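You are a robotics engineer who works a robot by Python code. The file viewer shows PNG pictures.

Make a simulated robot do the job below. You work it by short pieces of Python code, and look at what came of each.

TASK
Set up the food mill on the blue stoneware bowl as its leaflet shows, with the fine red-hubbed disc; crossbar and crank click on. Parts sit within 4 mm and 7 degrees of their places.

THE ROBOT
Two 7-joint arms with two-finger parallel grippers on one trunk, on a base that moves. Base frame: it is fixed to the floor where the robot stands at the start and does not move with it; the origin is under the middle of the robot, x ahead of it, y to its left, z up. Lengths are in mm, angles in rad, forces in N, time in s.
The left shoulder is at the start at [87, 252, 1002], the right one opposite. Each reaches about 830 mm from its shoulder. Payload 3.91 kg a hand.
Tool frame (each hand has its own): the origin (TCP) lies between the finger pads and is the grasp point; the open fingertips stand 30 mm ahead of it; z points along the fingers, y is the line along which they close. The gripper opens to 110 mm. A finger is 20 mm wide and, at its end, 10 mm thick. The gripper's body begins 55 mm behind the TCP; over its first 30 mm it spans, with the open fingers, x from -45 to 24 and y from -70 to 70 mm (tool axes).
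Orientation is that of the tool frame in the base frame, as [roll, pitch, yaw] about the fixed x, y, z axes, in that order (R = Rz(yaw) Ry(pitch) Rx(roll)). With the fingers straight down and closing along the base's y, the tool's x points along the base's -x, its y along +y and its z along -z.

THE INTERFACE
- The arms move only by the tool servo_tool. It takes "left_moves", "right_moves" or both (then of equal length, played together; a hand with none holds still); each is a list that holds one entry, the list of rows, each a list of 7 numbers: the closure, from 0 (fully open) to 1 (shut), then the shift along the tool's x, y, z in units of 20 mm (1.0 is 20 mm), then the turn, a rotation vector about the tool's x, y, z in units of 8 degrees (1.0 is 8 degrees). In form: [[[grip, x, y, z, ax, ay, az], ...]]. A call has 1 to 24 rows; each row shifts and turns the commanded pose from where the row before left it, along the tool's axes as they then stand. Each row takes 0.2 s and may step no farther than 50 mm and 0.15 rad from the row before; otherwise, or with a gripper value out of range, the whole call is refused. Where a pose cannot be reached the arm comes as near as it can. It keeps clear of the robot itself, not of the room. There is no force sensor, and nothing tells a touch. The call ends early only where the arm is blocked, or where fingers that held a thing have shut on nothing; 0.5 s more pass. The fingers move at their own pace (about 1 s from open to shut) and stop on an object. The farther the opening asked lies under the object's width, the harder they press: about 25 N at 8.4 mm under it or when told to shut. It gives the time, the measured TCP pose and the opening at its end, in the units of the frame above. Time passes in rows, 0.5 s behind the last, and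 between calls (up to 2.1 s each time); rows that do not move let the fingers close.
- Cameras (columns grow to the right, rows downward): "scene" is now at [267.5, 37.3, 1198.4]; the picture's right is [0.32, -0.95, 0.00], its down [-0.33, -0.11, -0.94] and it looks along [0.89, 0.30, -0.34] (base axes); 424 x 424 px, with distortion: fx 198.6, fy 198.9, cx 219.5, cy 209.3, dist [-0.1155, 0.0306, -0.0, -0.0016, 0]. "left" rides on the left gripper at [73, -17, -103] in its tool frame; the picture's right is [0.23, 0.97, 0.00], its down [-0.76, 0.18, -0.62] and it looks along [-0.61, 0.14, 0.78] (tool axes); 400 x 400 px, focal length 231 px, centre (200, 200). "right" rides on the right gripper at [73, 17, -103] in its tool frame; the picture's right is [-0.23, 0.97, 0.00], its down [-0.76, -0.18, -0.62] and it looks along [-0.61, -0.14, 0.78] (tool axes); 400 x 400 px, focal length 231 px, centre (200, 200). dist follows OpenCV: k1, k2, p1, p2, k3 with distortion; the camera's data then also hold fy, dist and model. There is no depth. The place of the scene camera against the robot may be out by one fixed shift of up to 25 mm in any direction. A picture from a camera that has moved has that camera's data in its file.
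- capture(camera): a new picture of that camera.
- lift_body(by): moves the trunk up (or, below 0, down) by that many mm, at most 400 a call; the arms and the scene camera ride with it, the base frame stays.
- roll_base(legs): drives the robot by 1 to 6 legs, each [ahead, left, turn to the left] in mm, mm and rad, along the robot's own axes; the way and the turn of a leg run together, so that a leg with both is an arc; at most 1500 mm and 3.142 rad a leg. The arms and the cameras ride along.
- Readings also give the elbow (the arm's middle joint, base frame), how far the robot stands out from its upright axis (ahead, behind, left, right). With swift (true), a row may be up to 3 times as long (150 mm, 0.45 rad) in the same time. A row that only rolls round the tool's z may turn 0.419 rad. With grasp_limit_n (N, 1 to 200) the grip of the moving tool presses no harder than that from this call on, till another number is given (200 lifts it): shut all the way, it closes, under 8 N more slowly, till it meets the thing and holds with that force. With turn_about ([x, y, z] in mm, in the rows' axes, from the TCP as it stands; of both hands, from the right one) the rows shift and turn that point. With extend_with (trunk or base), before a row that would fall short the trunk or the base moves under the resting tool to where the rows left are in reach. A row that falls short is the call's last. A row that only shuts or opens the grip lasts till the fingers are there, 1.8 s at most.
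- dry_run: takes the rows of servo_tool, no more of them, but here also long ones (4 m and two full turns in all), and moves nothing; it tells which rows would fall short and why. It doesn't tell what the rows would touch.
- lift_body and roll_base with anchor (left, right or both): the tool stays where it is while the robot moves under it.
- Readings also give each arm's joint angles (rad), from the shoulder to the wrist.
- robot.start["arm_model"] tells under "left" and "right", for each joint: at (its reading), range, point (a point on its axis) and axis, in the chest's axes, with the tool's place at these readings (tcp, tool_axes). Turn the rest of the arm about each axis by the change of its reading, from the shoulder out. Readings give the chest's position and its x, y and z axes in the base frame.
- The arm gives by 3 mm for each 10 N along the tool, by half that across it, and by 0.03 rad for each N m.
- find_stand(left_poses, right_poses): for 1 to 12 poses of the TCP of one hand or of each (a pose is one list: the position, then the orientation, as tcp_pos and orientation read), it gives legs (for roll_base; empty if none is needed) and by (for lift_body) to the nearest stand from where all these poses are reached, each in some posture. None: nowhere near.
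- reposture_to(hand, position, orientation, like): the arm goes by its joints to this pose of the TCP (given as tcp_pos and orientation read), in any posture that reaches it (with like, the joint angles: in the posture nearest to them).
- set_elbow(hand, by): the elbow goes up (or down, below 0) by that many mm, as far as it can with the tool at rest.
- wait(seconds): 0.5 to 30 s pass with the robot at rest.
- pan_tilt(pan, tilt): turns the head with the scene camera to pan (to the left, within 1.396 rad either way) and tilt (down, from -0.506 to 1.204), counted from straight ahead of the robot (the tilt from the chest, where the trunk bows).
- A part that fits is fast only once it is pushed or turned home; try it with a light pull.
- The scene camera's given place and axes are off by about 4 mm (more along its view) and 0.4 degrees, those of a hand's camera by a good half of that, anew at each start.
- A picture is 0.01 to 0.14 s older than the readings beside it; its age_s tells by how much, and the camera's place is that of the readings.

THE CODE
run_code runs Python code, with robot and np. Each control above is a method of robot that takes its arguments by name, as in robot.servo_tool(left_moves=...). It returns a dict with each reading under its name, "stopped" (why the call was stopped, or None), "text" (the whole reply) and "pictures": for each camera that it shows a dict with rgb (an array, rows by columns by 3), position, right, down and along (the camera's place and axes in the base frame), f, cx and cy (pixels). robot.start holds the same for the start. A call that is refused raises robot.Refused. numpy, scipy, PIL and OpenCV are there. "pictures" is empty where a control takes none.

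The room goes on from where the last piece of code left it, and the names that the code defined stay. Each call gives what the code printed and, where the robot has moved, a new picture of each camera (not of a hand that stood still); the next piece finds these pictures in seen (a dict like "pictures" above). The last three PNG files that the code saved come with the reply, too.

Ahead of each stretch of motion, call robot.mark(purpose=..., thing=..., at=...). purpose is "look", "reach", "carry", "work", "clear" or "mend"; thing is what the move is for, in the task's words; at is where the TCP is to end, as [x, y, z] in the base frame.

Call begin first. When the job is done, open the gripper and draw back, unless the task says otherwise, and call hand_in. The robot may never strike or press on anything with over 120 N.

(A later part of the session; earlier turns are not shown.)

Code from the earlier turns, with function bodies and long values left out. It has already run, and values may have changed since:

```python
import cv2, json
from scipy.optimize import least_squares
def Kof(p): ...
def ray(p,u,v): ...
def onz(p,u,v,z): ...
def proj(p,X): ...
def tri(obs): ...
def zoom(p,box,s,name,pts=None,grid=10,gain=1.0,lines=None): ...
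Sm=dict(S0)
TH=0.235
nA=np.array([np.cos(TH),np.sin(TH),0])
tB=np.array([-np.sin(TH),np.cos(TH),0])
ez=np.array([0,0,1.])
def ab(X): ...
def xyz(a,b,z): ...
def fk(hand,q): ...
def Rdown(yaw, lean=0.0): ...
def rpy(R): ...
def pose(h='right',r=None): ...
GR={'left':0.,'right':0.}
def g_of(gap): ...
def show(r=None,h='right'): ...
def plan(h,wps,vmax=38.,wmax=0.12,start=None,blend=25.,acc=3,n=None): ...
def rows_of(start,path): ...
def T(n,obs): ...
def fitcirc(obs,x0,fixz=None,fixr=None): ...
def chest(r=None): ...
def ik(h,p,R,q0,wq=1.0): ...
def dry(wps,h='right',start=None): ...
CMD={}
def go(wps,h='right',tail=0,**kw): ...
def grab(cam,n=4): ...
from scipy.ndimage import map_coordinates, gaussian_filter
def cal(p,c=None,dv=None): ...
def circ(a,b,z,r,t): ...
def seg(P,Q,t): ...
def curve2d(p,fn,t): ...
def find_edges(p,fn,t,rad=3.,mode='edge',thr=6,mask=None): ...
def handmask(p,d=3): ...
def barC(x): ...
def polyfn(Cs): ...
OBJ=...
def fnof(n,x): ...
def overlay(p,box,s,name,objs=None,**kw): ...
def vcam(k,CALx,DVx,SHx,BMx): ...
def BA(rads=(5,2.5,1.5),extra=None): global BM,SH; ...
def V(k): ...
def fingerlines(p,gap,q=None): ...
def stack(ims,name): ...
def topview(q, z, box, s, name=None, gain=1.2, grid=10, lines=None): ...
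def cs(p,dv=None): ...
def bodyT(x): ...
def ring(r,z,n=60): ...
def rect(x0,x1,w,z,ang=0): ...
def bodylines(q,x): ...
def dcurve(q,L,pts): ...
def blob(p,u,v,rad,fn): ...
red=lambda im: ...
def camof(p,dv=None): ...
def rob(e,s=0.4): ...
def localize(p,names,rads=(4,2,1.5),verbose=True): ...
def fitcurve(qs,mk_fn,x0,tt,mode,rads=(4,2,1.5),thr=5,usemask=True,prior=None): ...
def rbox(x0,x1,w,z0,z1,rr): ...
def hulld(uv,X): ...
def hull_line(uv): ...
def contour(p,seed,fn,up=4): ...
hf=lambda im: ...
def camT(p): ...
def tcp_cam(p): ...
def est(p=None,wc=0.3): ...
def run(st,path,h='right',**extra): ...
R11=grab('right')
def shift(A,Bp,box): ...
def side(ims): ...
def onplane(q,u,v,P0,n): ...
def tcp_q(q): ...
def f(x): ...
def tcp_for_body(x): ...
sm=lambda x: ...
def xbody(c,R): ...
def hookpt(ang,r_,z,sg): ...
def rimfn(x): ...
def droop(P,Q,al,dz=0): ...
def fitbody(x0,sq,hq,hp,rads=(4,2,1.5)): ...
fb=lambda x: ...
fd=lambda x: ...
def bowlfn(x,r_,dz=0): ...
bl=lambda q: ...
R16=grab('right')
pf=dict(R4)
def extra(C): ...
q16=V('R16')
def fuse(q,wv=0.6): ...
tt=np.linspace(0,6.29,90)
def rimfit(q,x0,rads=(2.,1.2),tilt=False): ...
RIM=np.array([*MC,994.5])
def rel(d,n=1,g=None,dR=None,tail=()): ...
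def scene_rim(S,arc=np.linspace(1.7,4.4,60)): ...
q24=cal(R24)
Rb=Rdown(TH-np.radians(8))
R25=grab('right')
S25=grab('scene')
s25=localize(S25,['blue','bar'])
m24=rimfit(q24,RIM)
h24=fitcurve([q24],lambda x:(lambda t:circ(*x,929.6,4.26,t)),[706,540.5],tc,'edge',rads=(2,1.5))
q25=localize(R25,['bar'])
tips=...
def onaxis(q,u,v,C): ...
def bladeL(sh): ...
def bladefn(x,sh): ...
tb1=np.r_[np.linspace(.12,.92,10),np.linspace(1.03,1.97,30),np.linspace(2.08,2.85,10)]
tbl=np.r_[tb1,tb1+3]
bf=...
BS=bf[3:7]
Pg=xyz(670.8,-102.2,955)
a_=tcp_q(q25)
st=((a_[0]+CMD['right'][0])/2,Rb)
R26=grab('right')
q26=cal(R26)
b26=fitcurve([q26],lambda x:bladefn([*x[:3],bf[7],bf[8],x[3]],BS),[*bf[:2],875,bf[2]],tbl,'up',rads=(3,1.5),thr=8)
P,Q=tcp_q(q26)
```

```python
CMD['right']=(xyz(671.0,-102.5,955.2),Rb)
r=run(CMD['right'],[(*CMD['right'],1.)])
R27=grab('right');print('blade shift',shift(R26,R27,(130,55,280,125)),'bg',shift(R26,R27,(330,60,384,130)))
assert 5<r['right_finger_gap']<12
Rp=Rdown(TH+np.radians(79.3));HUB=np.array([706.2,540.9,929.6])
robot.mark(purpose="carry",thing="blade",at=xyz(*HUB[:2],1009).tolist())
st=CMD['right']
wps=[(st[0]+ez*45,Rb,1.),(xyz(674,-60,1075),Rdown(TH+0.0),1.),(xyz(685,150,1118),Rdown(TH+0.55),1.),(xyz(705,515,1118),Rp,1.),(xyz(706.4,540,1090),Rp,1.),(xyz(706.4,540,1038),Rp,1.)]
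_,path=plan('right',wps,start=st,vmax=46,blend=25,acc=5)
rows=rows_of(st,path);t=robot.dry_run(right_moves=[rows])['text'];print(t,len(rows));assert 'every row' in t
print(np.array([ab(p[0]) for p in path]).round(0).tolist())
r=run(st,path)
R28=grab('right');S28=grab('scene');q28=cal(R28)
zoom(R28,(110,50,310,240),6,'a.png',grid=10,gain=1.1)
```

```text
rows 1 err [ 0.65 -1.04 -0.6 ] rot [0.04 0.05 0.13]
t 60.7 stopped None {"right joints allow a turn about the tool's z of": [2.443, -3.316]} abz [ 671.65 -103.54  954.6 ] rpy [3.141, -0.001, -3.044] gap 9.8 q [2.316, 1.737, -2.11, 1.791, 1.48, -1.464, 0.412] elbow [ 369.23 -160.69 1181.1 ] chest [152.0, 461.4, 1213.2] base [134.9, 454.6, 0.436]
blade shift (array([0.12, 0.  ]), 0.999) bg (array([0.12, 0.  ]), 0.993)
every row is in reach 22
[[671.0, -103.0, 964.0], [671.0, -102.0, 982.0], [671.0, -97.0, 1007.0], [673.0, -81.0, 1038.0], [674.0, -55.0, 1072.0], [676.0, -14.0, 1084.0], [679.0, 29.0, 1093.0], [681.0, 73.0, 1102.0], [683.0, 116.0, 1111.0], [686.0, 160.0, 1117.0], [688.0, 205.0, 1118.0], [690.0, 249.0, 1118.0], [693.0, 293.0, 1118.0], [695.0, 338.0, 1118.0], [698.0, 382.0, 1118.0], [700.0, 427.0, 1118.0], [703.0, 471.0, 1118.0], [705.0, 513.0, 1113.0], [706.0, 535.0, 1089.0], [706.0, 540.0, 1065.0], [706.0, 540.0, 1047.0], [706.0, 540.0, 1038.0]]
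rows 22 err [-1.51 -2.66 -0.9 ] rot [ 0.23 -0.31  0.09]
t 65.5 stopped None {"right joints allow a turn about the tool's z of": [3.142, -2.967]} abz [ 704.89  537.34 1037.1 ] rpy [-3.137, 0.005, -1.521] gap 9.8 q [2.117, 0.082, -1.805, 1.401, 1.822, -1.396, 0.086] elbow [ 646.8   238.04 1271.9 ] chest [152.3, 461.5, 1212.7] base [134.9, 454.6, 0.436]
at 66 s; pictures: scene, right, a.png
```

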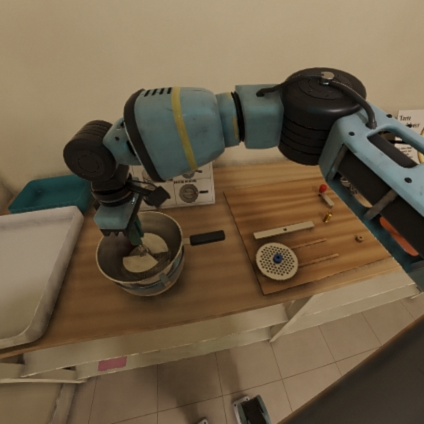

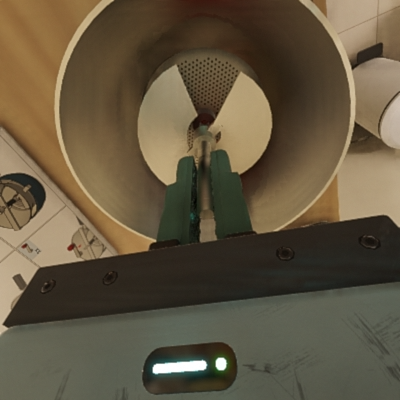

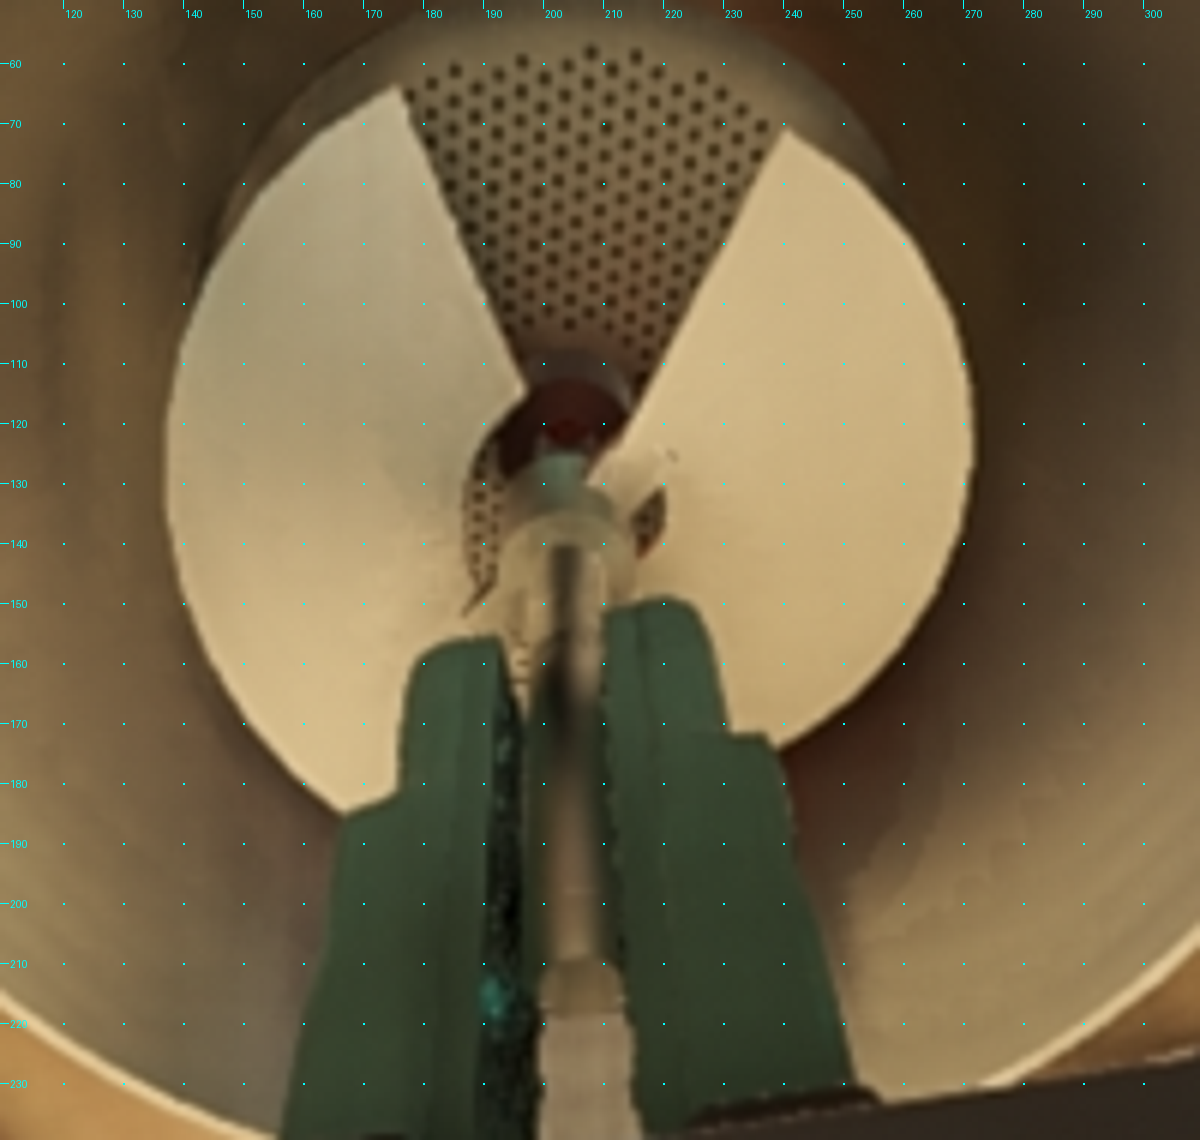

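```python
from scipy.spatial import cKDTree
from scipy.ndimage import gaussian_laplace, maximum_filter
def spots(p,sig=1.0,thr=6):
    g=cv2.resize(np.asarray(p['rgb'],np.float32).mean(2),None,fx=4,fy=4,interpolation=cv2.INTER_CUBIC)
    a=gaussian_filter(g,4*sig,order=(2,0))*16;b=gaussian_filter(g,4*sig,order=(0,2))*16;c=gaussian_filter(g,4*sig,order=(1,1))*16
    Lm=(a+b)/2-np.sqrt(((a-b)/2)**2+c*c);S_=a+b
    y,x=np.nonzero((S_==maximum_filter(S_,9))&(Lm>thr));return np.stack([(x+.5)/4-.5,(y+.5)/4-.5],1)
def onzs(q,uv,z): return np.array([ab(onz(q,u,v,z))[:2] for u,v in uv])
hm=onzs(q16,spots(R16,thr=3),OBJ['red'][2])-OBJ['red'][:2];rr=np.linalg.norm(hm,axis=1);HM=hm[(rr<52)&(rr>12.5)];print(len(HM))
def discfit(q,x0,zsig=0.7):
    uv=spots(q,thr=1.5);x=np.array(x0,float)
    def W(x):
        c_,s_=np.cos(np.radians(x[3])),np.sin(np.radians(x[3]));h=HM@np.array([[c_,s_],[-s_,c_]])+x[:2];return proj(q,h[:,:1]*nA+h[:,1:]*tB+x[2]*ez)
    for lim in(1.6,1.,0.7):
        d,i=cKDTree(W(x)).query(uv);ok=d<lim
        x=least_squares(lambda x:np.r_[rob((W(x)[i[ok]]-uv[ok]).ravel(),0.25),(x-x0)/[3,3,zsig,2]],x).x
    print('disc',x,ok.sum(),np.median(d[ok]).round(2));return x
d24=discfit(q24,[*h24,916.5,0]);print('disc-rim',d24[:3]-m24)
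m28=rimfit(q28,RIM,rads=(3,2,1.2));d28=discfit(q28,np.r_[m28+d24[:3]-m24,d24[3]]);print('disc-rim',d28[:3]-m28)
P26,Q26=tcp_q(q26);cb,Rbl=bodyT([*b26[:3],0,0,b26[3]]);bH=Q26.T@(cb-P26);bRH=Q26.T@Rbl
P,Q=tcp_q(q28);x0=xbody(P+Q@bH,Q@bRH);print(x0,ab(P))
b28=fitcurve([q28],lambda x:bladefn([*x[:3],x0[3],x0[4],x[3]],BS),[*x0[:3],x0[5]],tbl,'up',rads=(2,1.5),thr=8)
cb,Rbl=bodyT([*b28[:3],x0[3],x0[4],b28[3]]);pin=ab(cb+Rbl@[0,0,-14]);print('pin',pin,'hub - pin',d28[:3]+[0,0,13.8]-pin)
side([zoom(R28,(180,95,230,150),12,'a.png',grid=5,gain=1.8,lines=[proj(q28,circ(*d28[:2],d28[2]+13.8,rr,tt)) for rr in(10.86,4.26)],pts=proj(q28,[xyz(*pin)])),zoom(S28,(115,225,175,285),11,'a.png',grid=5,gain=1.8)]).save('a.png')
```

```text
671
disc [706.53 541.19 917.59   0.27] 662 0.14
disc-rim [ -1.05   0.33 -78.01]
rim [707.75 541.25 994.81] 176 0.07
disc [706.77 541.49 916.97   0.19] 145 0.15
disc-rim [ -0.98   0.24 -77.83]
[707.31 540.98 957.07   0.08  -0.51  88.27] [ 706.8   539.53 1037.77]
fit [707.16 541.03 957.52  88.44] n [73] med 0.12
pin [707.29 541.05 943.52] hub - pin [ -0.52   0.43 -12.75]
at 66 s; pictures: a.png
```

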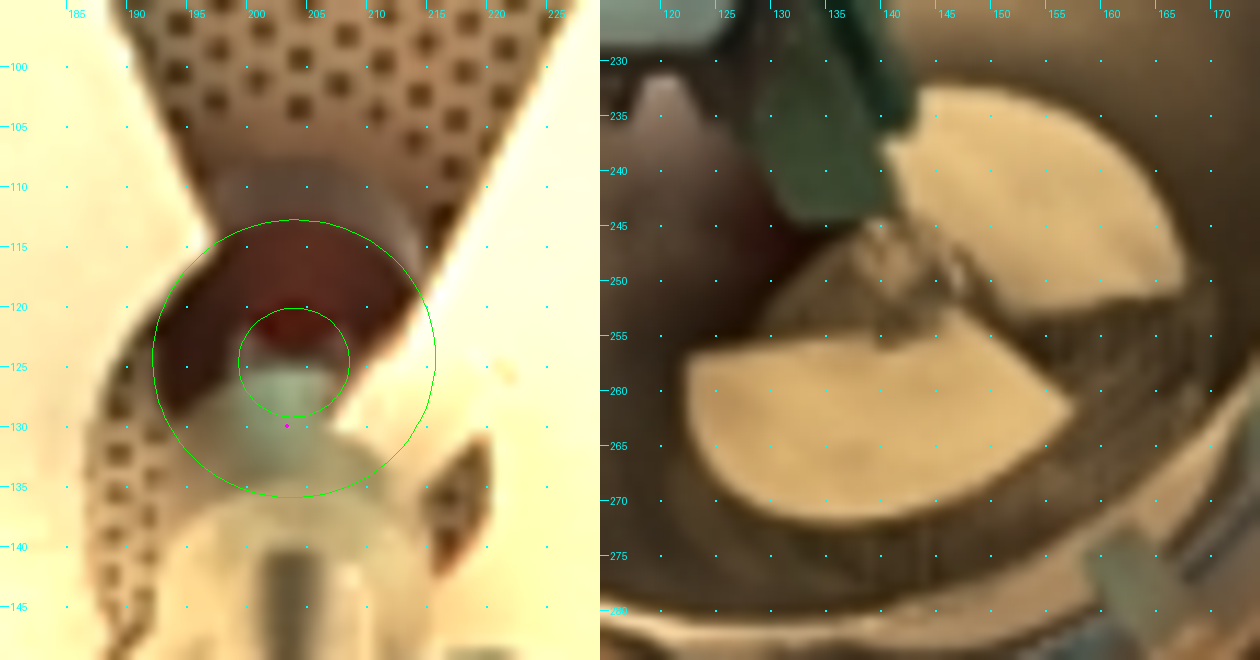

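```python
DR=np.array([-1.0,0.28,-77.9])
def meas_blade(Rp_):
    q=cal(Rp_);m=rimfit(q,RIM,rads=(3,2,1.2));d=discfit(q,np.r_[m+DR,0.2]);P,Q=tcp_q(q);x0=xbody(P+Q@bH,Q@bRH)
    b=fitcurve([q],lambda x:bladefn([*x[:3],x0[3],x0[4],x[3]],BS),[*x0[:3],x0[5]],tbl,'up',rads=(3,1.5),thr=8)
    cb,Rbl=bodyT([*b[:3],x0[3],x0[4],b[3]]);pin=ab(cb+Rbl@[0,0,-14]);e=d[:3]+[0,0,13.8]-pin;print('in-hand change',b[:3]-x0[:3],'hub - pin',e);return e
RIM=np.array([707.5,540.8,994.8])
r=rel((-0.5,0.4,-8.5),n=2)
R29=grab('right');e=meas_blade(R29)
if np.hypot(*e[:2])<0.9:
    r=rel((e[0]*0.7,e[1]*0.7,e[2]-13.0),n=5)
    R30=grab('right');e=meas_blade(R30)
    side([zoom(p,(170,95,240,165),9,'a.png',grid=5,gain=1.5) for p in(R27,R30)]).save('a.png')
```

```text
rows 2 err [-0.07  0.01  0.9 ] rot [ 0.12 -0.29  0.09]
t 66.3 stopped None {"right joints allow a turn about the tool's z of": [3.142, -2.967]} abz [ 705.83  540.41 1030.4 ] rpy [-3.137, 0.003, -1.521] gap 9.8 q [2.103, 0.077, -1.81, 1.396, 1.812, -1.388, 0.087] elbow [ 645.45  240.11 1267.3 ] chest [152.3, 461.6, 1212.7] base [134.9, 454.6, 0.436]
rim [707.32 540.99 994.02] 165 0.07
disc [706.36 541.16 916.27   0.07] 142 0.14
fit [707.11 542.31 949.34  88.33] n [73] med 0.12
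in-hand change [-0.15  0.04  0.44] hub - pin [-0.85 -1.15 -5.27]
at 66 s; pictures: scene, right
```

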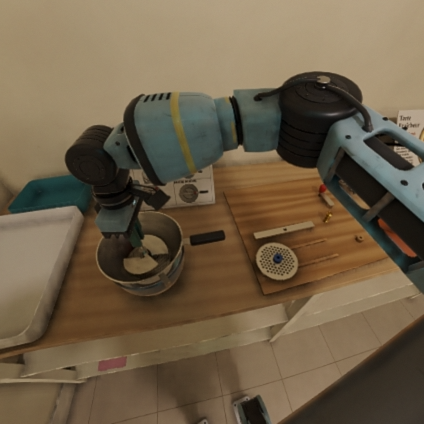

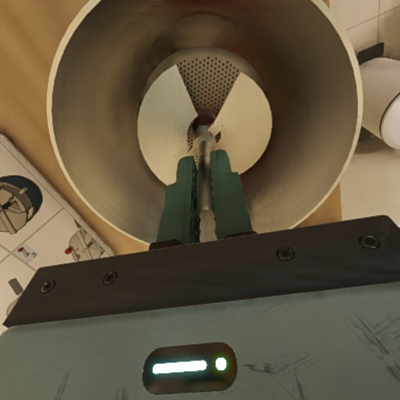

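```python
r=rel((e[0],e[1],-2.5),n=1)
R29=grab('right');e=meas_blade(R29)
if np.hypot(*e[:2])<0.9:
    r=rel((e[0]*0.5,e[1]*0.5,e[2]-13.0),n=5)
    R30=grab('right');e=meas_blade(R30)
    side([zoom(p,(170,95,240,165),9,'a.png',grid=5,gain=1.5) for p in(R27,R30)]).save('a.png')
```

```text
rows 1 err [0.55 0.19 0.5 ] rot [ 0.12 -0.29  0.09]
t 66.8 stopped None {"right joints allow a turn about the tool's z of": [3.142, -2.967]} abz [ 705.6   539.43 1027.5 ] rpy [-3.137, 0.003, -1.521] gap 9.8 q [2.098, 0.077, -1.813, 1.396, 1.808, -1.384, 0.087] elbow [ 644.2   240.92 1264.8 ] chest [152.3, 461.6, 1212.7] base [134.9, 454.6, 0.436]
rim [707.25 541.1  994.14] 162 0.08
disc [706.27 541.26 916.43   0.12] 135 0.16
fit [706.98 542.23 946.32  88.35] n [73] med 0.12
in-hand change [-0.16  0.04  0.47] hub - pin [-0.81 -0.98 -2.09]
at 67 s; pictures: scene, right
```

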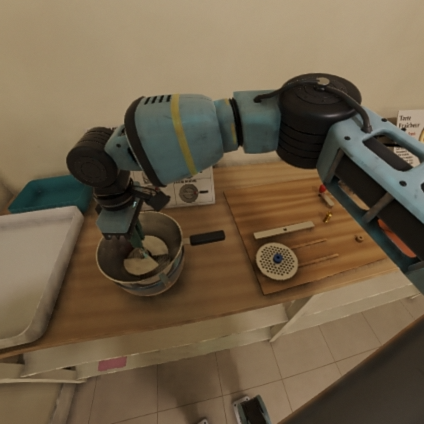

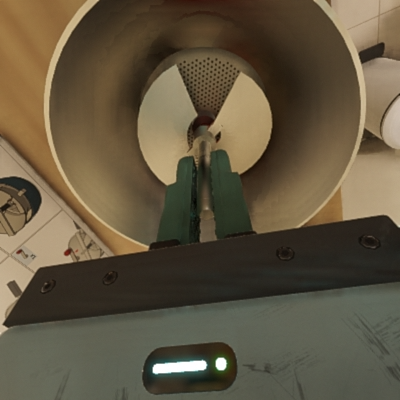

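```python
r=rel((e[0],e[1],-0.7),n=1)
R29=grab('right');e=meas_blade(R29)
if np.hypot(*e[:2])<0.9:
    r=rel((e[0]*0.7,e[1]*0.7,e[2]-13.0),n=5)
    R30=grab('right');e=meas_blade(R30)
    side([zoom(p,(170,95,240,165),9,'a.png',grid=5,gain=1.5) for p in(R27,R30)]).save('a.png')
```

```text
rows 1 err [ 0.96 -0.08  0.3 ] rot [ 0.23 -0.31  0.09]
t 67.4 stopped None {"right joints allow a turn about the tool's z of": [3.142, -2.967]} abz [ 705.2   538.19 1026.6 ] rpy [-3.137, 0.005, -1.521] gap 9.8 q [2.098, 0.082, -1.813, 1.407, 1.805, -1.381, 0.093] elbow [ 649.47  238.02 1266.3 ] chest [152.2, 461.6, 1212.7] base [134.9, 454.6, 0.436]
rim [707.56 541.   994.35] 162 0.07
disc [706.51 541.21 916.47   0.26] 132 0.13
fit [706.22 540.85 946.    88.48] n [73] med 0.12
in-hand change [-0.17  0.02  0.49] hub - pin [ 0.22  0.35 -1.74]
rows 5 err [-0.5  -0.63  2.24] rot [ 0.12 -0.29  0.09]
t 68.6 stopped None {"right joints allow a turn about the tool's z of": [3.142, -2.967]} abz [ 703.89  537.89 1013.8 ] rpy [-3.137, 0.003, -1.521] gap 9.8 q [2.087, 0.077, -1.841, 1.407, 1.801, -1.351, 0.094] elbow [ 646.7   241.05 1264.  ] chest [152.1, 461.5, 1212.9] base [134.9, 454.6, 0.436]
rim [707.21 541.16 994.95] 137 0.08
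disc [706.13 541.26 917.05   0.17] 112 0.15
fit [705.3  541.11 933.48  88.53] n [73] med 0.12
in-hand change [-0.18  0.03  0.51] hub - pin [ 0.76  0.17 11.37]
at 69 s; pictures: scene, right, a.png
```

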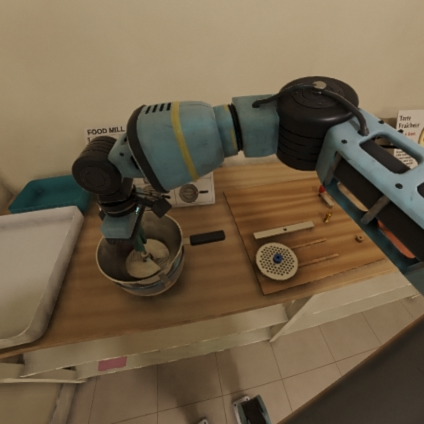

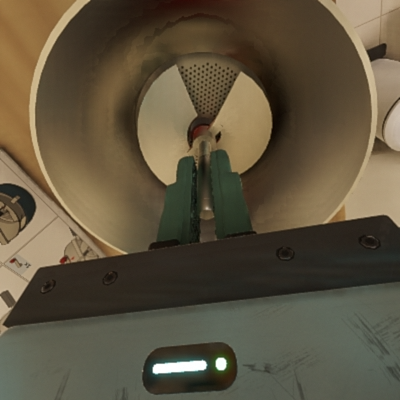

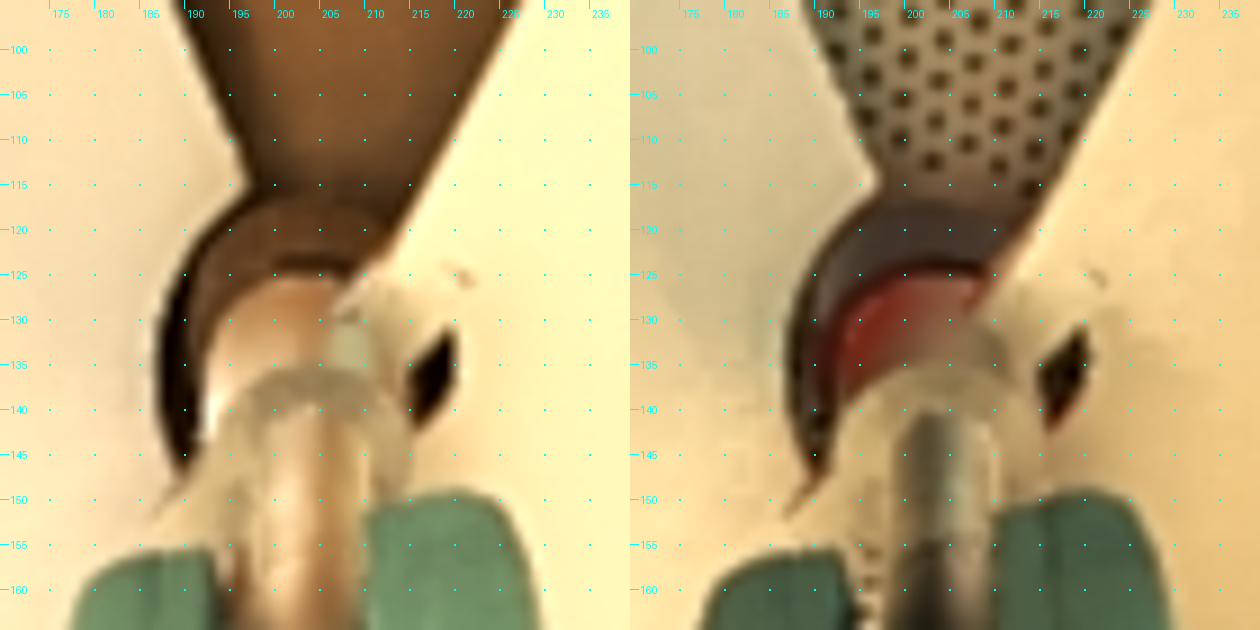

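```python
robot.mark(purpose="clear",thing="blade",at=xyz(707,538,1085).tolist())
P,Q=CMD['right'];P1=P+xyz(2.0,0,1.2);GR['right']=g_of(42)
path=[(P1,Q,1.),(P1,Q,g_of(42))]+plan('right',[(P1+ez*72,Q,g_of(50))],start=(P1,Q),vmax=26,acc=2)[1]
r=run((P,Q),path)
R31=grab('right')
Rs=Rdown(TH+np.radians(85))
robot.mark(purpose="reach",thing="spring",at=xyz(769.7,-34,908).tolist())
r=go([(xyz(713,470,1092),Rp,None),(xyz(745,200,1050),Rs,None),(xyz(768,-20,995),Rs,g_of(60)),(xyz(769.7,-34,962),Rs,g_of(60))],start=CMD['right'],vmax=44,blend=30,acc=4)
R32=grab('right');S32=grab('scene');q32=localize(R32,['bar']);s32=localize(S32,['blue','bar'])
q31=cal(R31);m31=rimfit(q31,RIM,rads=(3,2,1.2));d31=discfit(q31,np.r_[m31+DR,0.2])
b31=fitcurve([q31],lambda x:bladefn(x,BS),[706.5,541,933.5,0,0,88.5],tbl,'up',rads=(3,1.5),thr=8,prior=[5,5,5,.5,.5,5])
print('blade-rim',b31[:3]-m31)
zoom(R32,(0,0,300,230),4.5,'a.png',grid=20,gain=1.1,pts=proj(q32,[xyz(769.7,-34,z) for z in(901,858)]))
side([zoom(R31,(140,30,270,170),5.5,'b.png',grid=10,pts=proj(q31,[xyz(*b31[:2],b31[2]+96)])),zoom(S32,(90,200,190,300),7,'b.png',grid=10,gain=1.5,pts=proj(s32,[xyz(*b31[:2],b31[2]+96)]))]).save('b.png')
```

```text
rows 6 err [-0.9  -0.81  0.54] rot [ 0.35 -0.33  0.03]
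t 70.6 stopped None {"right joints allow a turn about the tool's z of": [3.316, -2.967]} abz [ 705.49  537.71 1085.3 ] rpy [-3.137, 0.007, -1.522] gap 48.9 q [2.189, 0.087, -1.763, 1.382, 1.887, -1.464, 0.066] elbow [ 637.35  234.65 1296.4 ] chest [152.1, 461.5, 1213.0] base [134.9, 454.6, 0.436]
rows 17 err [ 1.51 -0.73  2.2 ] rot [0.23 0.01 0.12]
t 74.4 stopped None {"right joints allow a turn about the tool's z of": [4.014, -1.92]} abz [771.21 -34.73 964.2 ] rpy [3.141, 0.004, -1.421] gap 58.6 q [2.096, 1.363, -1.97, 1.567, 1.618, -1.367, -1.094] elbow [ 482.36 -124.95 1211.2 ] chest [152.1, 461.4, 1213.0] base [134.9, 454.6, 0.436]
dv [-0.82  0.05  0.21  0.31  1.3   1.09] n 15 med 0.09
dv [ 0.2  -0.2   0.18 -1.09 -1.32 -0.22] n 114 med 0.12
rim [707.53 541.1  994.56] 197 0.07
disc [706.4  541.33 916.95   0.16] 113 0.15
fit [706.53 540.93 933.57   0.16   0.12  88.32] n [100] med 0.12
blade-rim [ -1.    -0.17 -60.99]
at 74 s; pictures: scene, right, a.png, b.png
```

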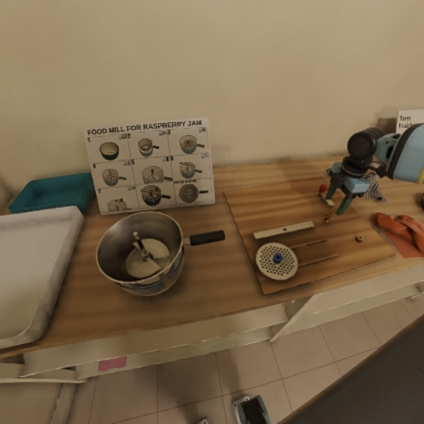

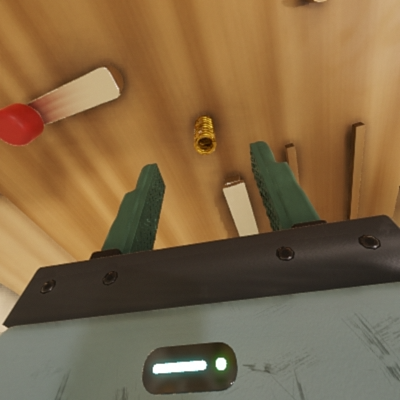

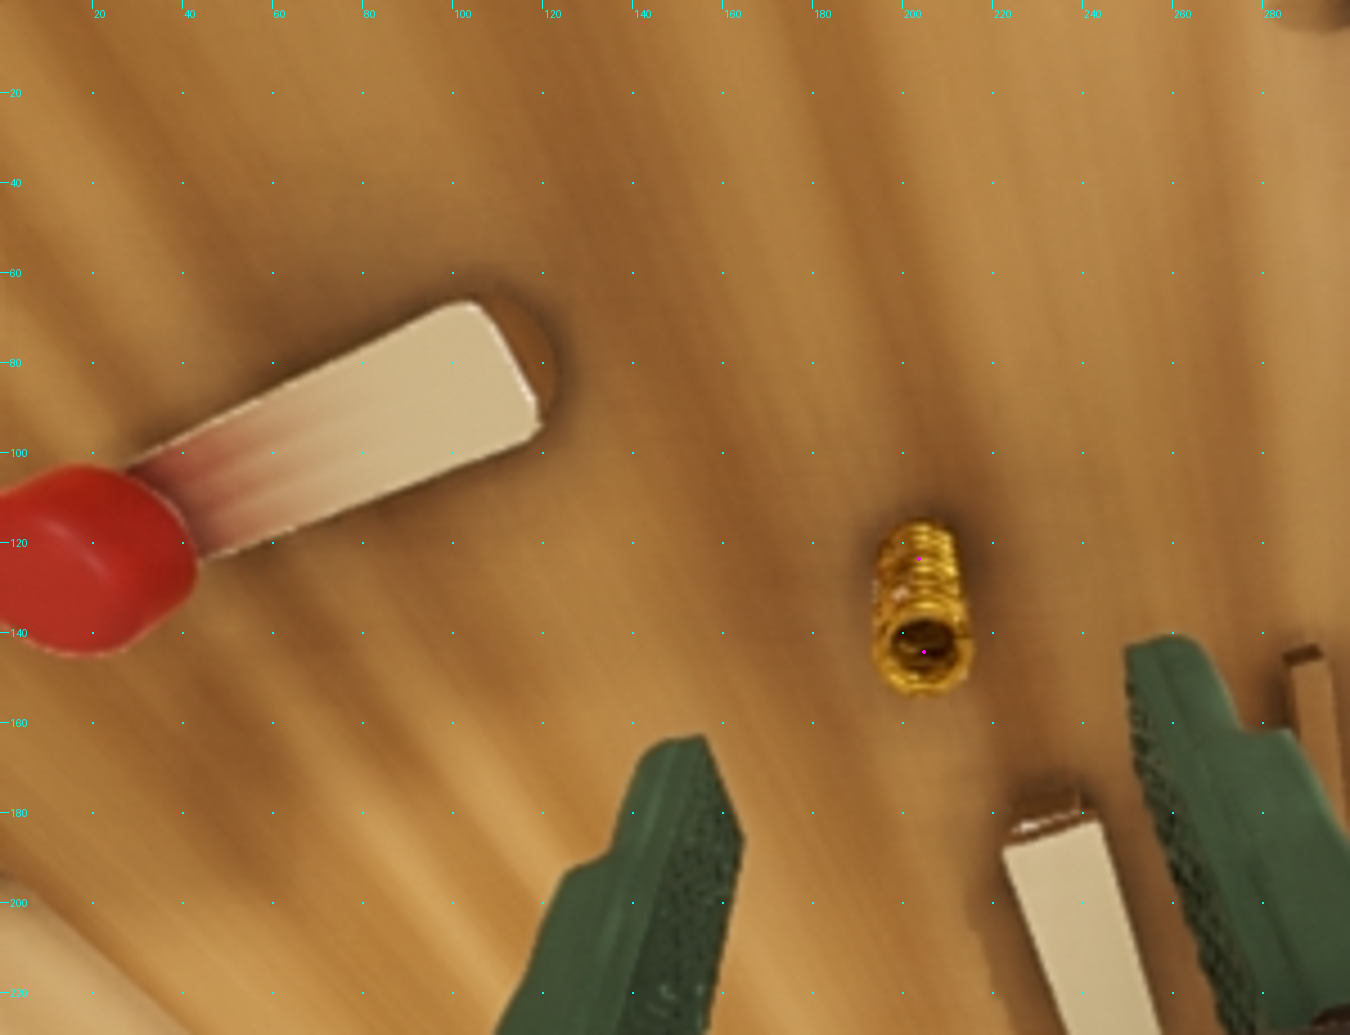

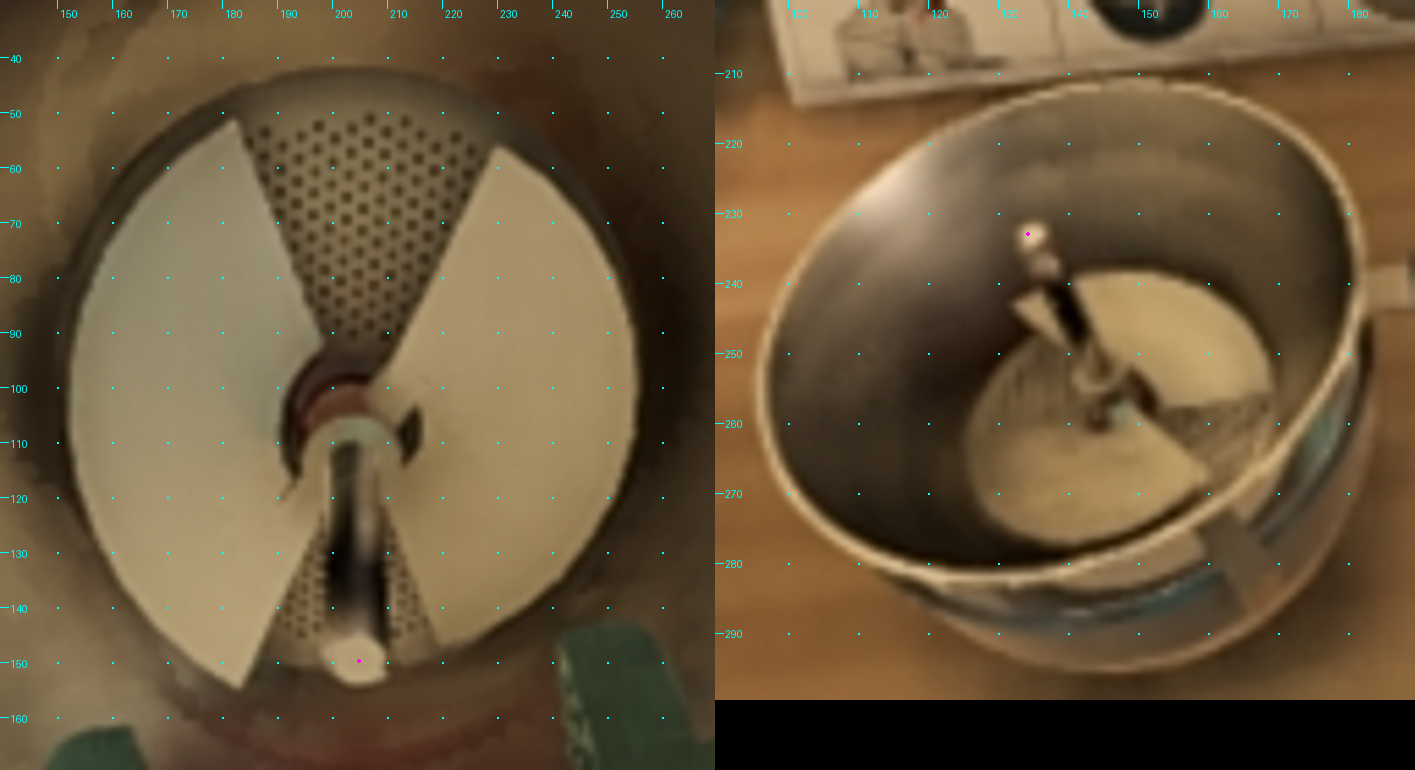

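```python
q26c=cal(R26,dv=np.r_[xyz(*(np.r_[bf[:2],875]-b26[:3]))*0.85,0,0,0])
sp=ab(T('spring top',[(q26c,309.3,215.7),(q32,204.7,143.5),(V('R2'),273.8,174.3)]))
print(ab(tcp_q(q32)[0]),ab(onz(q32,204.7,143.5,sp[2])),ab(onz(q32,194,143.5,sp[2])),ab(onz(q32,215.7,143.5,sp[2])),ab(onz(q32,204,114.8,859)))
sp=ab(onz(q32,204.7,143.5,sp[2]))
Pg=xyz(*sp[:2],908);a_=tcp_q(q32)
st=((a_[0]+CMD['right'][0])/2,Rs)
r=go([(Pg+ez*30,Rs,g_of(52)),(Pg,Rs,g_of(38))],start=st,vmax=13,acc=2,blend=8)
R33=grab('right');q33=localize(R33,['bar']);P,Q=tcp_q(q33);print(ab(P),Q.T@(xyz(*sp)-P),Q.T@ez)
zoom(R33,(160,130,250,220),11,'a.png',grid=5,gain=1.1,lines=[proj(q33,circ(*sp[:2],z,rr,tt)) for z,rr in((sp[2],8.5),(sp[2],6),(859,8.5))])
```

```text
spring top [769.51 -34.05 899.3 ] [[0.2, -0.8], [0.2, -0.2], [0.0, 0.3]]
[771.19 -34.08 962.77] [769.72 -33.96 899.3 ] [777.54 -36.54 899.3 ] [761.67 -31.32 899.3 ] [766.96 -41.85 859.  ]
rows 6 err [-0.45  0.12 -0.3 ] rot [0.18 0.13 0.12]
t 75.9 stopped None {"right joints allow a turn about the tool's z of": [4.014, -1.92]} abz [769.26 -33.85 907.7 ] rpy [3.139, 0.003, -1.421] gap 37.9 q [1.97, 1.328, -1.993, 1.532, 1.609, -1.223, -1.091] elbow [ 492.15 -116.7  1197.3 ] chest [152.0, 461.5, 1213.0] base [134.9, 454.6, 0.436]
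dv [-0.06  0.21  0.21  0.46  0.1   0.02] n 5 med 0.11
[770.23 -32.58 908.1 ] [1.45 0.34 8.8 ] [-0.    0.01 -1.  ]
at 76 s; pictures: scene, right, a.png
```

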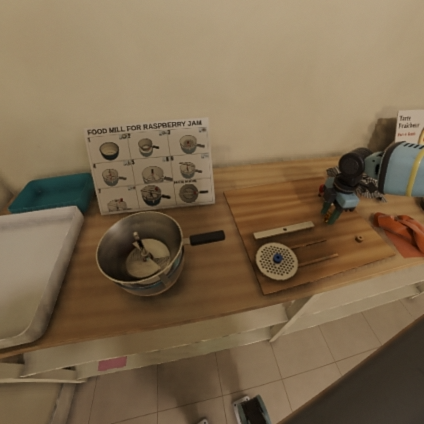

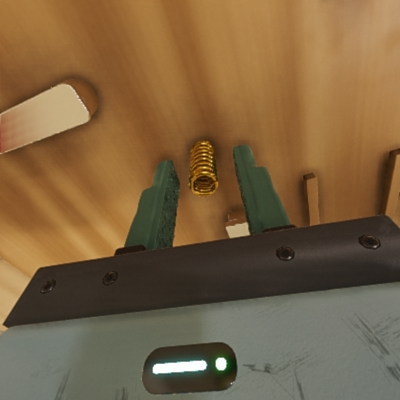

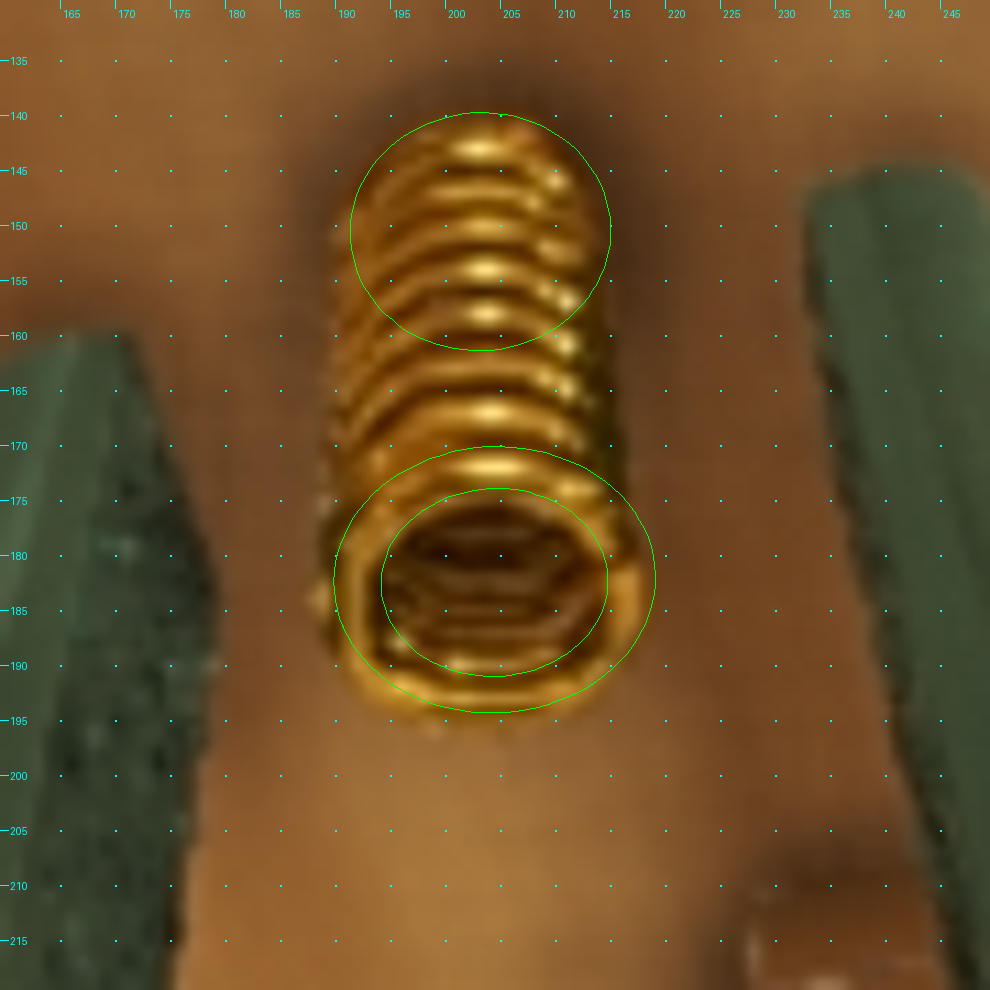

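```python
CMD['right']=(xyz(769.7,-33.6,907.9),Rs)
r=run(CMD['right'],[(*CMD['right'],1.)])
R34=grab('right');print('spring shift',shift(R33,R34,(192,138,215,165)),shift(R33,R34,(192,170,215,197)))
assert 13<r['right_finger_gap']<20
SHF=np.array([706.6,540.9,1029.6])
robot.mark(purpose="carry",thing="spring",at=xyz(706.6,541.5,1000).tolist())
st=CMD['right']
wps=[(st[0]+ez*40,Rs,1.),(xyz(760,60,1020),Rs,1.),(xyz(738,270,1105),Rs,1.),(xyz(708,525,1122),Rs,1.),(xyz(706.4,541.6,1108),Rs,1.),(xyz(706.4,541.6,1090),Rs,1.)]
_,path=plan('right',wps,start=st,vmax=44,blend=25,acc=5);path=path+[path[-1]]
rows=rows_of(st,path);t=robot.dry_run(right_moves=[rows])['text'];print(t,len(rows));assert 'every row' in t
print(np.array([ab(p[0]) for p in path[-7:]]).round(0).tolist())
r=run(st,path)
R35=grab('right');S35=grab('scene');q35=cal(R35);print('spring shift',shift(R33,R35,(192,138,215,165)),shift(R33,R35,(192,170,215,197)))
side([zoom(p,(170,100,240,205),9,'a.png',grid=5,gain=1.3) for p in(R34,R35)]).save('a.png')
zoom(S35,(105,195,165,265),12,'b.png',grid=5,gain=1.6)
```

```text
rows 1 err [-0.41 -0.15 -0.2 ] rot [ 0.27 -0.17  0.  ]
t 76.7 stopped None {"right joints allow a turn about the tool's z of": [4.014, -1.92]} abz [769.29 -33.75 907.7 ] rpy [-3.139, 0.005, -1.423] gap 16.7 q [1.97, 1.332, -1.993, 1.538, 1.602, -1.22, -1.087] elbow [ 490.24 -117.38 1200.5 ] chest [152.1, 461.5, 1213.0] base [134.9, 454.6, 0.436]
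spring shift (array([ 1.12, -0.25]), 0.773) (array([ 1.38, -0.12]), 0.783)
every row is in reach 21
[[718.0, 437.0, 1116.0], [713.0, 480.0, 1119.0], [709.0, 513.0, 1120.0], [707.0, 533.0, 1110.0], [706.0, 542.0, 1099.0], [706.0, 542.0, 1090.0], [706.0, 542.0, 1090.0]]
rows 21 err [-0.89 -0.81  0.2 ] rot [ 0.26 -0.29  0.  ]
t 81.1 stopped None {"right joints allow a turn about the tool's z of": [3.316, -2.967]} abz [ 705.51  540.79 1090.2 ] rpy [-3.137, 0.005, -1.423] gap 16.7 q [2.204, 0.072, -1.773, 1.36, 1.908, -1.464, -0.045] elbow [ 635.72  240.28 1303.6 ] chest [152.1, 461.4, 1212.9] base [134.9, 454.6, 0.436]
spring shift (array([ 0.  , -0.25]), 0.373) (array([1.25, 0.  ]), 0.598)
at 81 s; pictures: scene, right, a.png, b.png
```

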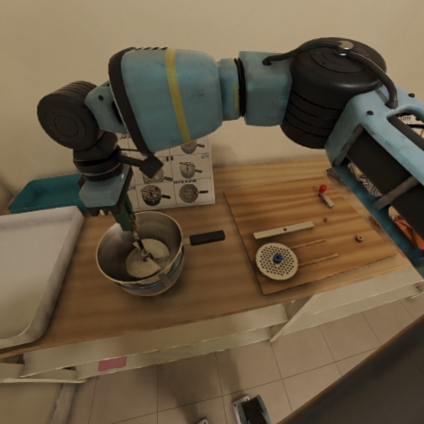

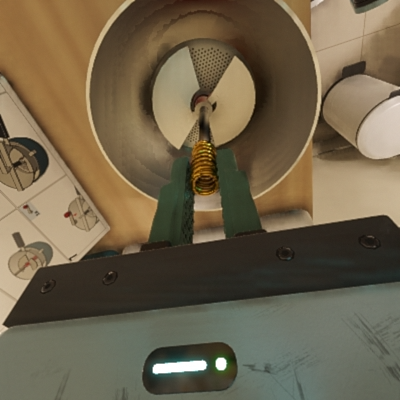

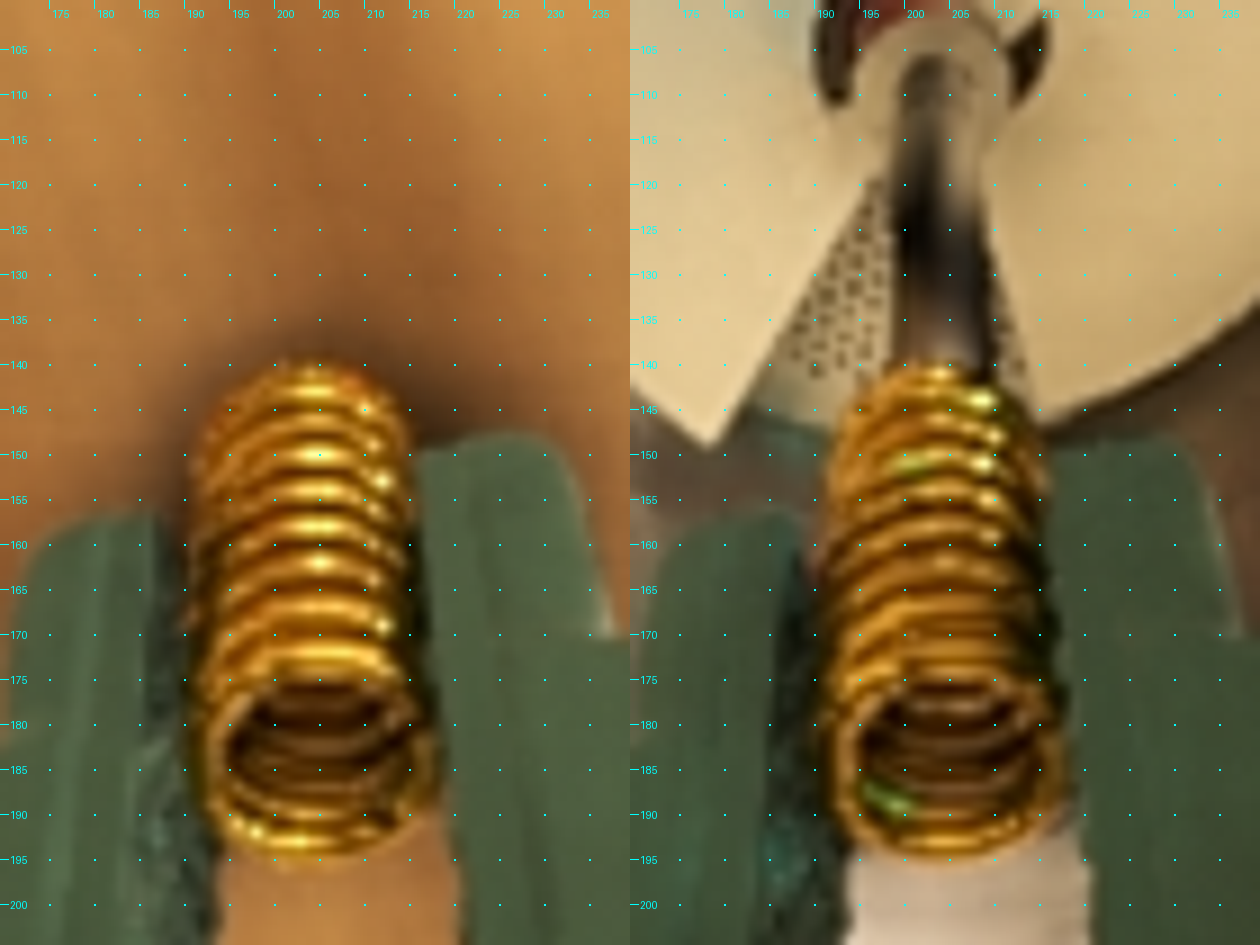

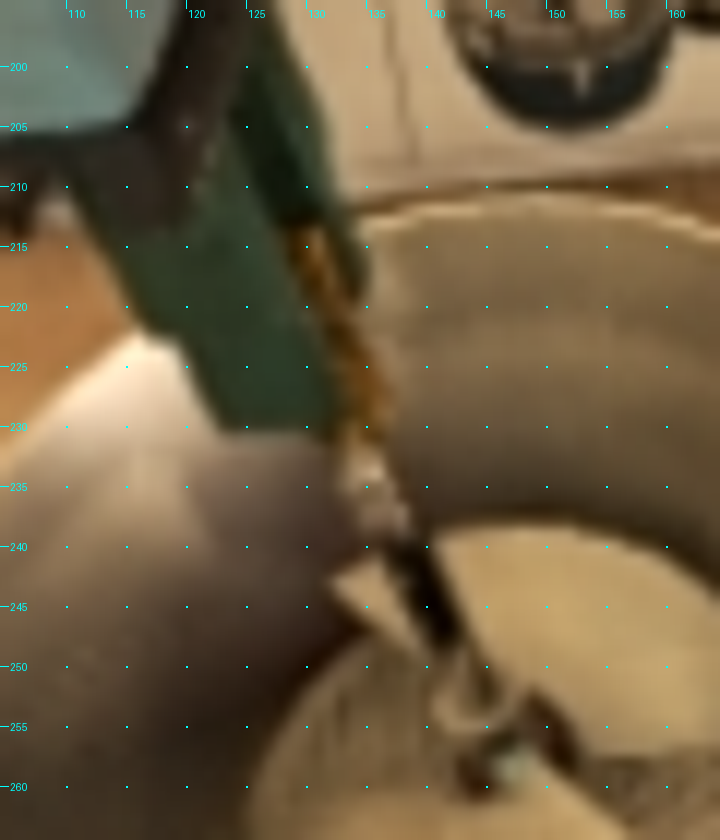

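```python
qT=cal(pf)
def on_tool(u,v,z): o,d=ray(qT,u,v);return o+d*(z-o[2])/d[2]
ne=on_tool(203.6,139.7,49.);dv_=(ne-qT['position'])*[1,1,0];sB=ne+8.5*dv_/np.linalg.norm(dv_);sT=on_tool(204.8,183,8.8);print(sB,sT)
SR=np.array([-0.9,-0.2,35.0])
def meas_spring(p):
    q=cal(p);m=rimfit(q,RIM,rads=(3,2,1.2));P,Q=tcp_q(q)
    b=fitcurve([q],lambda x:bladefn(x,BS),[*(m+[-1,-.2,-61]),0,0,88.4],tbl,'up',rads=(2,1.5),thr=8,prior=[5,5,5,.5,.5,5])
    e=m+SR-ab(P+Q@sB);print('blade-rim',b[:3]-m,'shaft top - spring bottom',e,'axis',ab(Q@(sB-sT))/40);return e
e=meas_spring(R35)
assert np.hypot(*e[:2])<1.6
P,Q=CMD['right'];c_=xyz(e[0],e[1],0)
path=[(P+c_*f_+ez*z,Q,1.) for f_,z in((1,-2),(1,-6),(1,-11),(1,-17),(1,-24),(1,-30))]
r=run((P,Q),path)
R36=grab('right');e=meas_spring(R36);print('spring shift',shift(R35,R36,(192,170,215,197)))
zoom(R36,(160,90,250,215),8,'a.png',grid=5,gain=1.3)
```

```text
[ 1.48  0.67 49.  ] [1.19 0.49 8.8 ]
rim [707.57 541.96 994.45] 194 0.07
fit [706.68 541.78 933.61   0.13   0.13  88.4 ] n [97] med 0.12
blade-rim [ -0.89  -0.18 -60.84] shaft top - spring bottom [ -0.29   0.36 -11.87] axis [-0.   -0.   -1.01]
rows 6 err [ 1.29 -1.01 -0.3 ] rot [ 0.22 -0.17  0.  ]
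t 82.5 stopped None {"right joints allow a turn about the tool's z of": [3.316, -2.967]} abz [ 707.4   540.96 1059.7 ] rpy [-3.139, 0.004, -1.423] gap 16.7 q [2.154, 0.072, -1.794, 1.374, 1.864, -1.426, -0.033] elbow [ 644.28  242.55 1287.2 ] chest [152.2, 461.6, 1212.9] base [134.9, 454.6, 0.436]
rim [708.42 542.26 993.64] 194 0.07
fit [707.68 542.04 932.38   0.2    0.34  88.46] n [87] med 0.13
blade-rim [ -0.75  -0.22 -61.26] shaft top - spring bottom [-1.21  0.15 18.58] axis [-0.   -0.   -1.01]
spring shift (array([0.12, 0.  ]), 0.838)
at 83 s; pictures: scene, right, a.png
```

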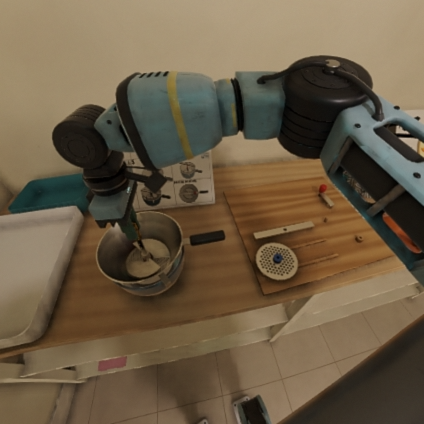

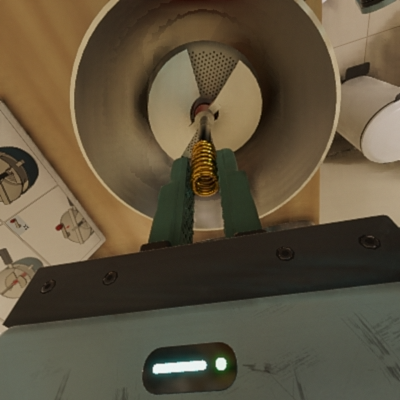

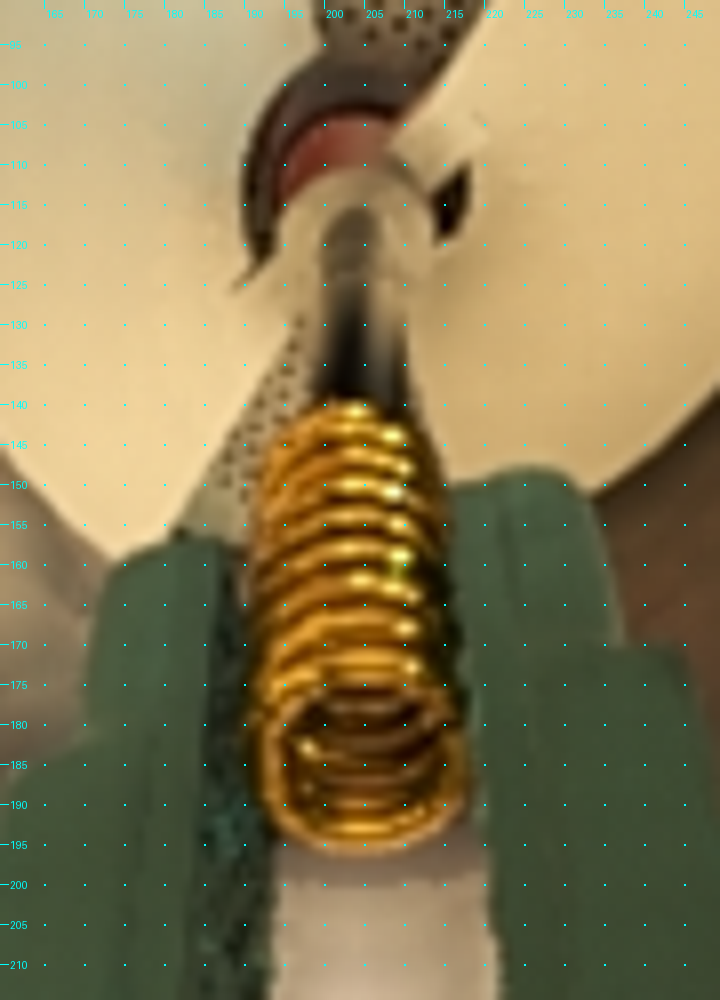

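```python
P,Q=CMD['right']
r=go([(P+xyz(-0.8,0,-10),Q,1.),(P+xyz(-0.8,0,-60),Q,1.)],start=(P,Q),vmax=9,acc=2,blend=3)
R37=grab('right');e=meas_spring(R37);print('spring shift',shift(R35,R37,(192,140,215,170)))
zoom(R37,(160,100,250,240),7.5,'a.png',grid=5,gain=1.3)
```

```text
rows 8 err [-0.89 -1.84 -0.1 ] rot [ 0.26 -0.29  0.  ]
t 84.5 stopped None {"right joints allow a turn about the tool's z of": [3.142, -2.967]} abz [704.43 540.13 999.9 ] rpy [-3.137, 0.005, -1.423] gap 16.7 q [2.077, 0.065, -1.864, 1.395, 1.799, -1.328, -0.009] elbow [ 648.03  243.61 1258.9 ] chest [153.2, 463.0, 1212.8] base [134.9, 454.6, 0.436]
rim [706.67 540.09 994.53] 114 0.08
fit [705.7  539.85 933.02   0.24  -0.14  88.53] n [71] med 0.13
blade-rim [ -0.97  -0.24 -61.51] shaft top - spring bottom [ 0.91  0.63 78.15] axis [-0.   -0.   -1.01]
spring shift (array([0.  , 0.12]), 0.605)
at 85 s; pictures: scene, right, a.png
```

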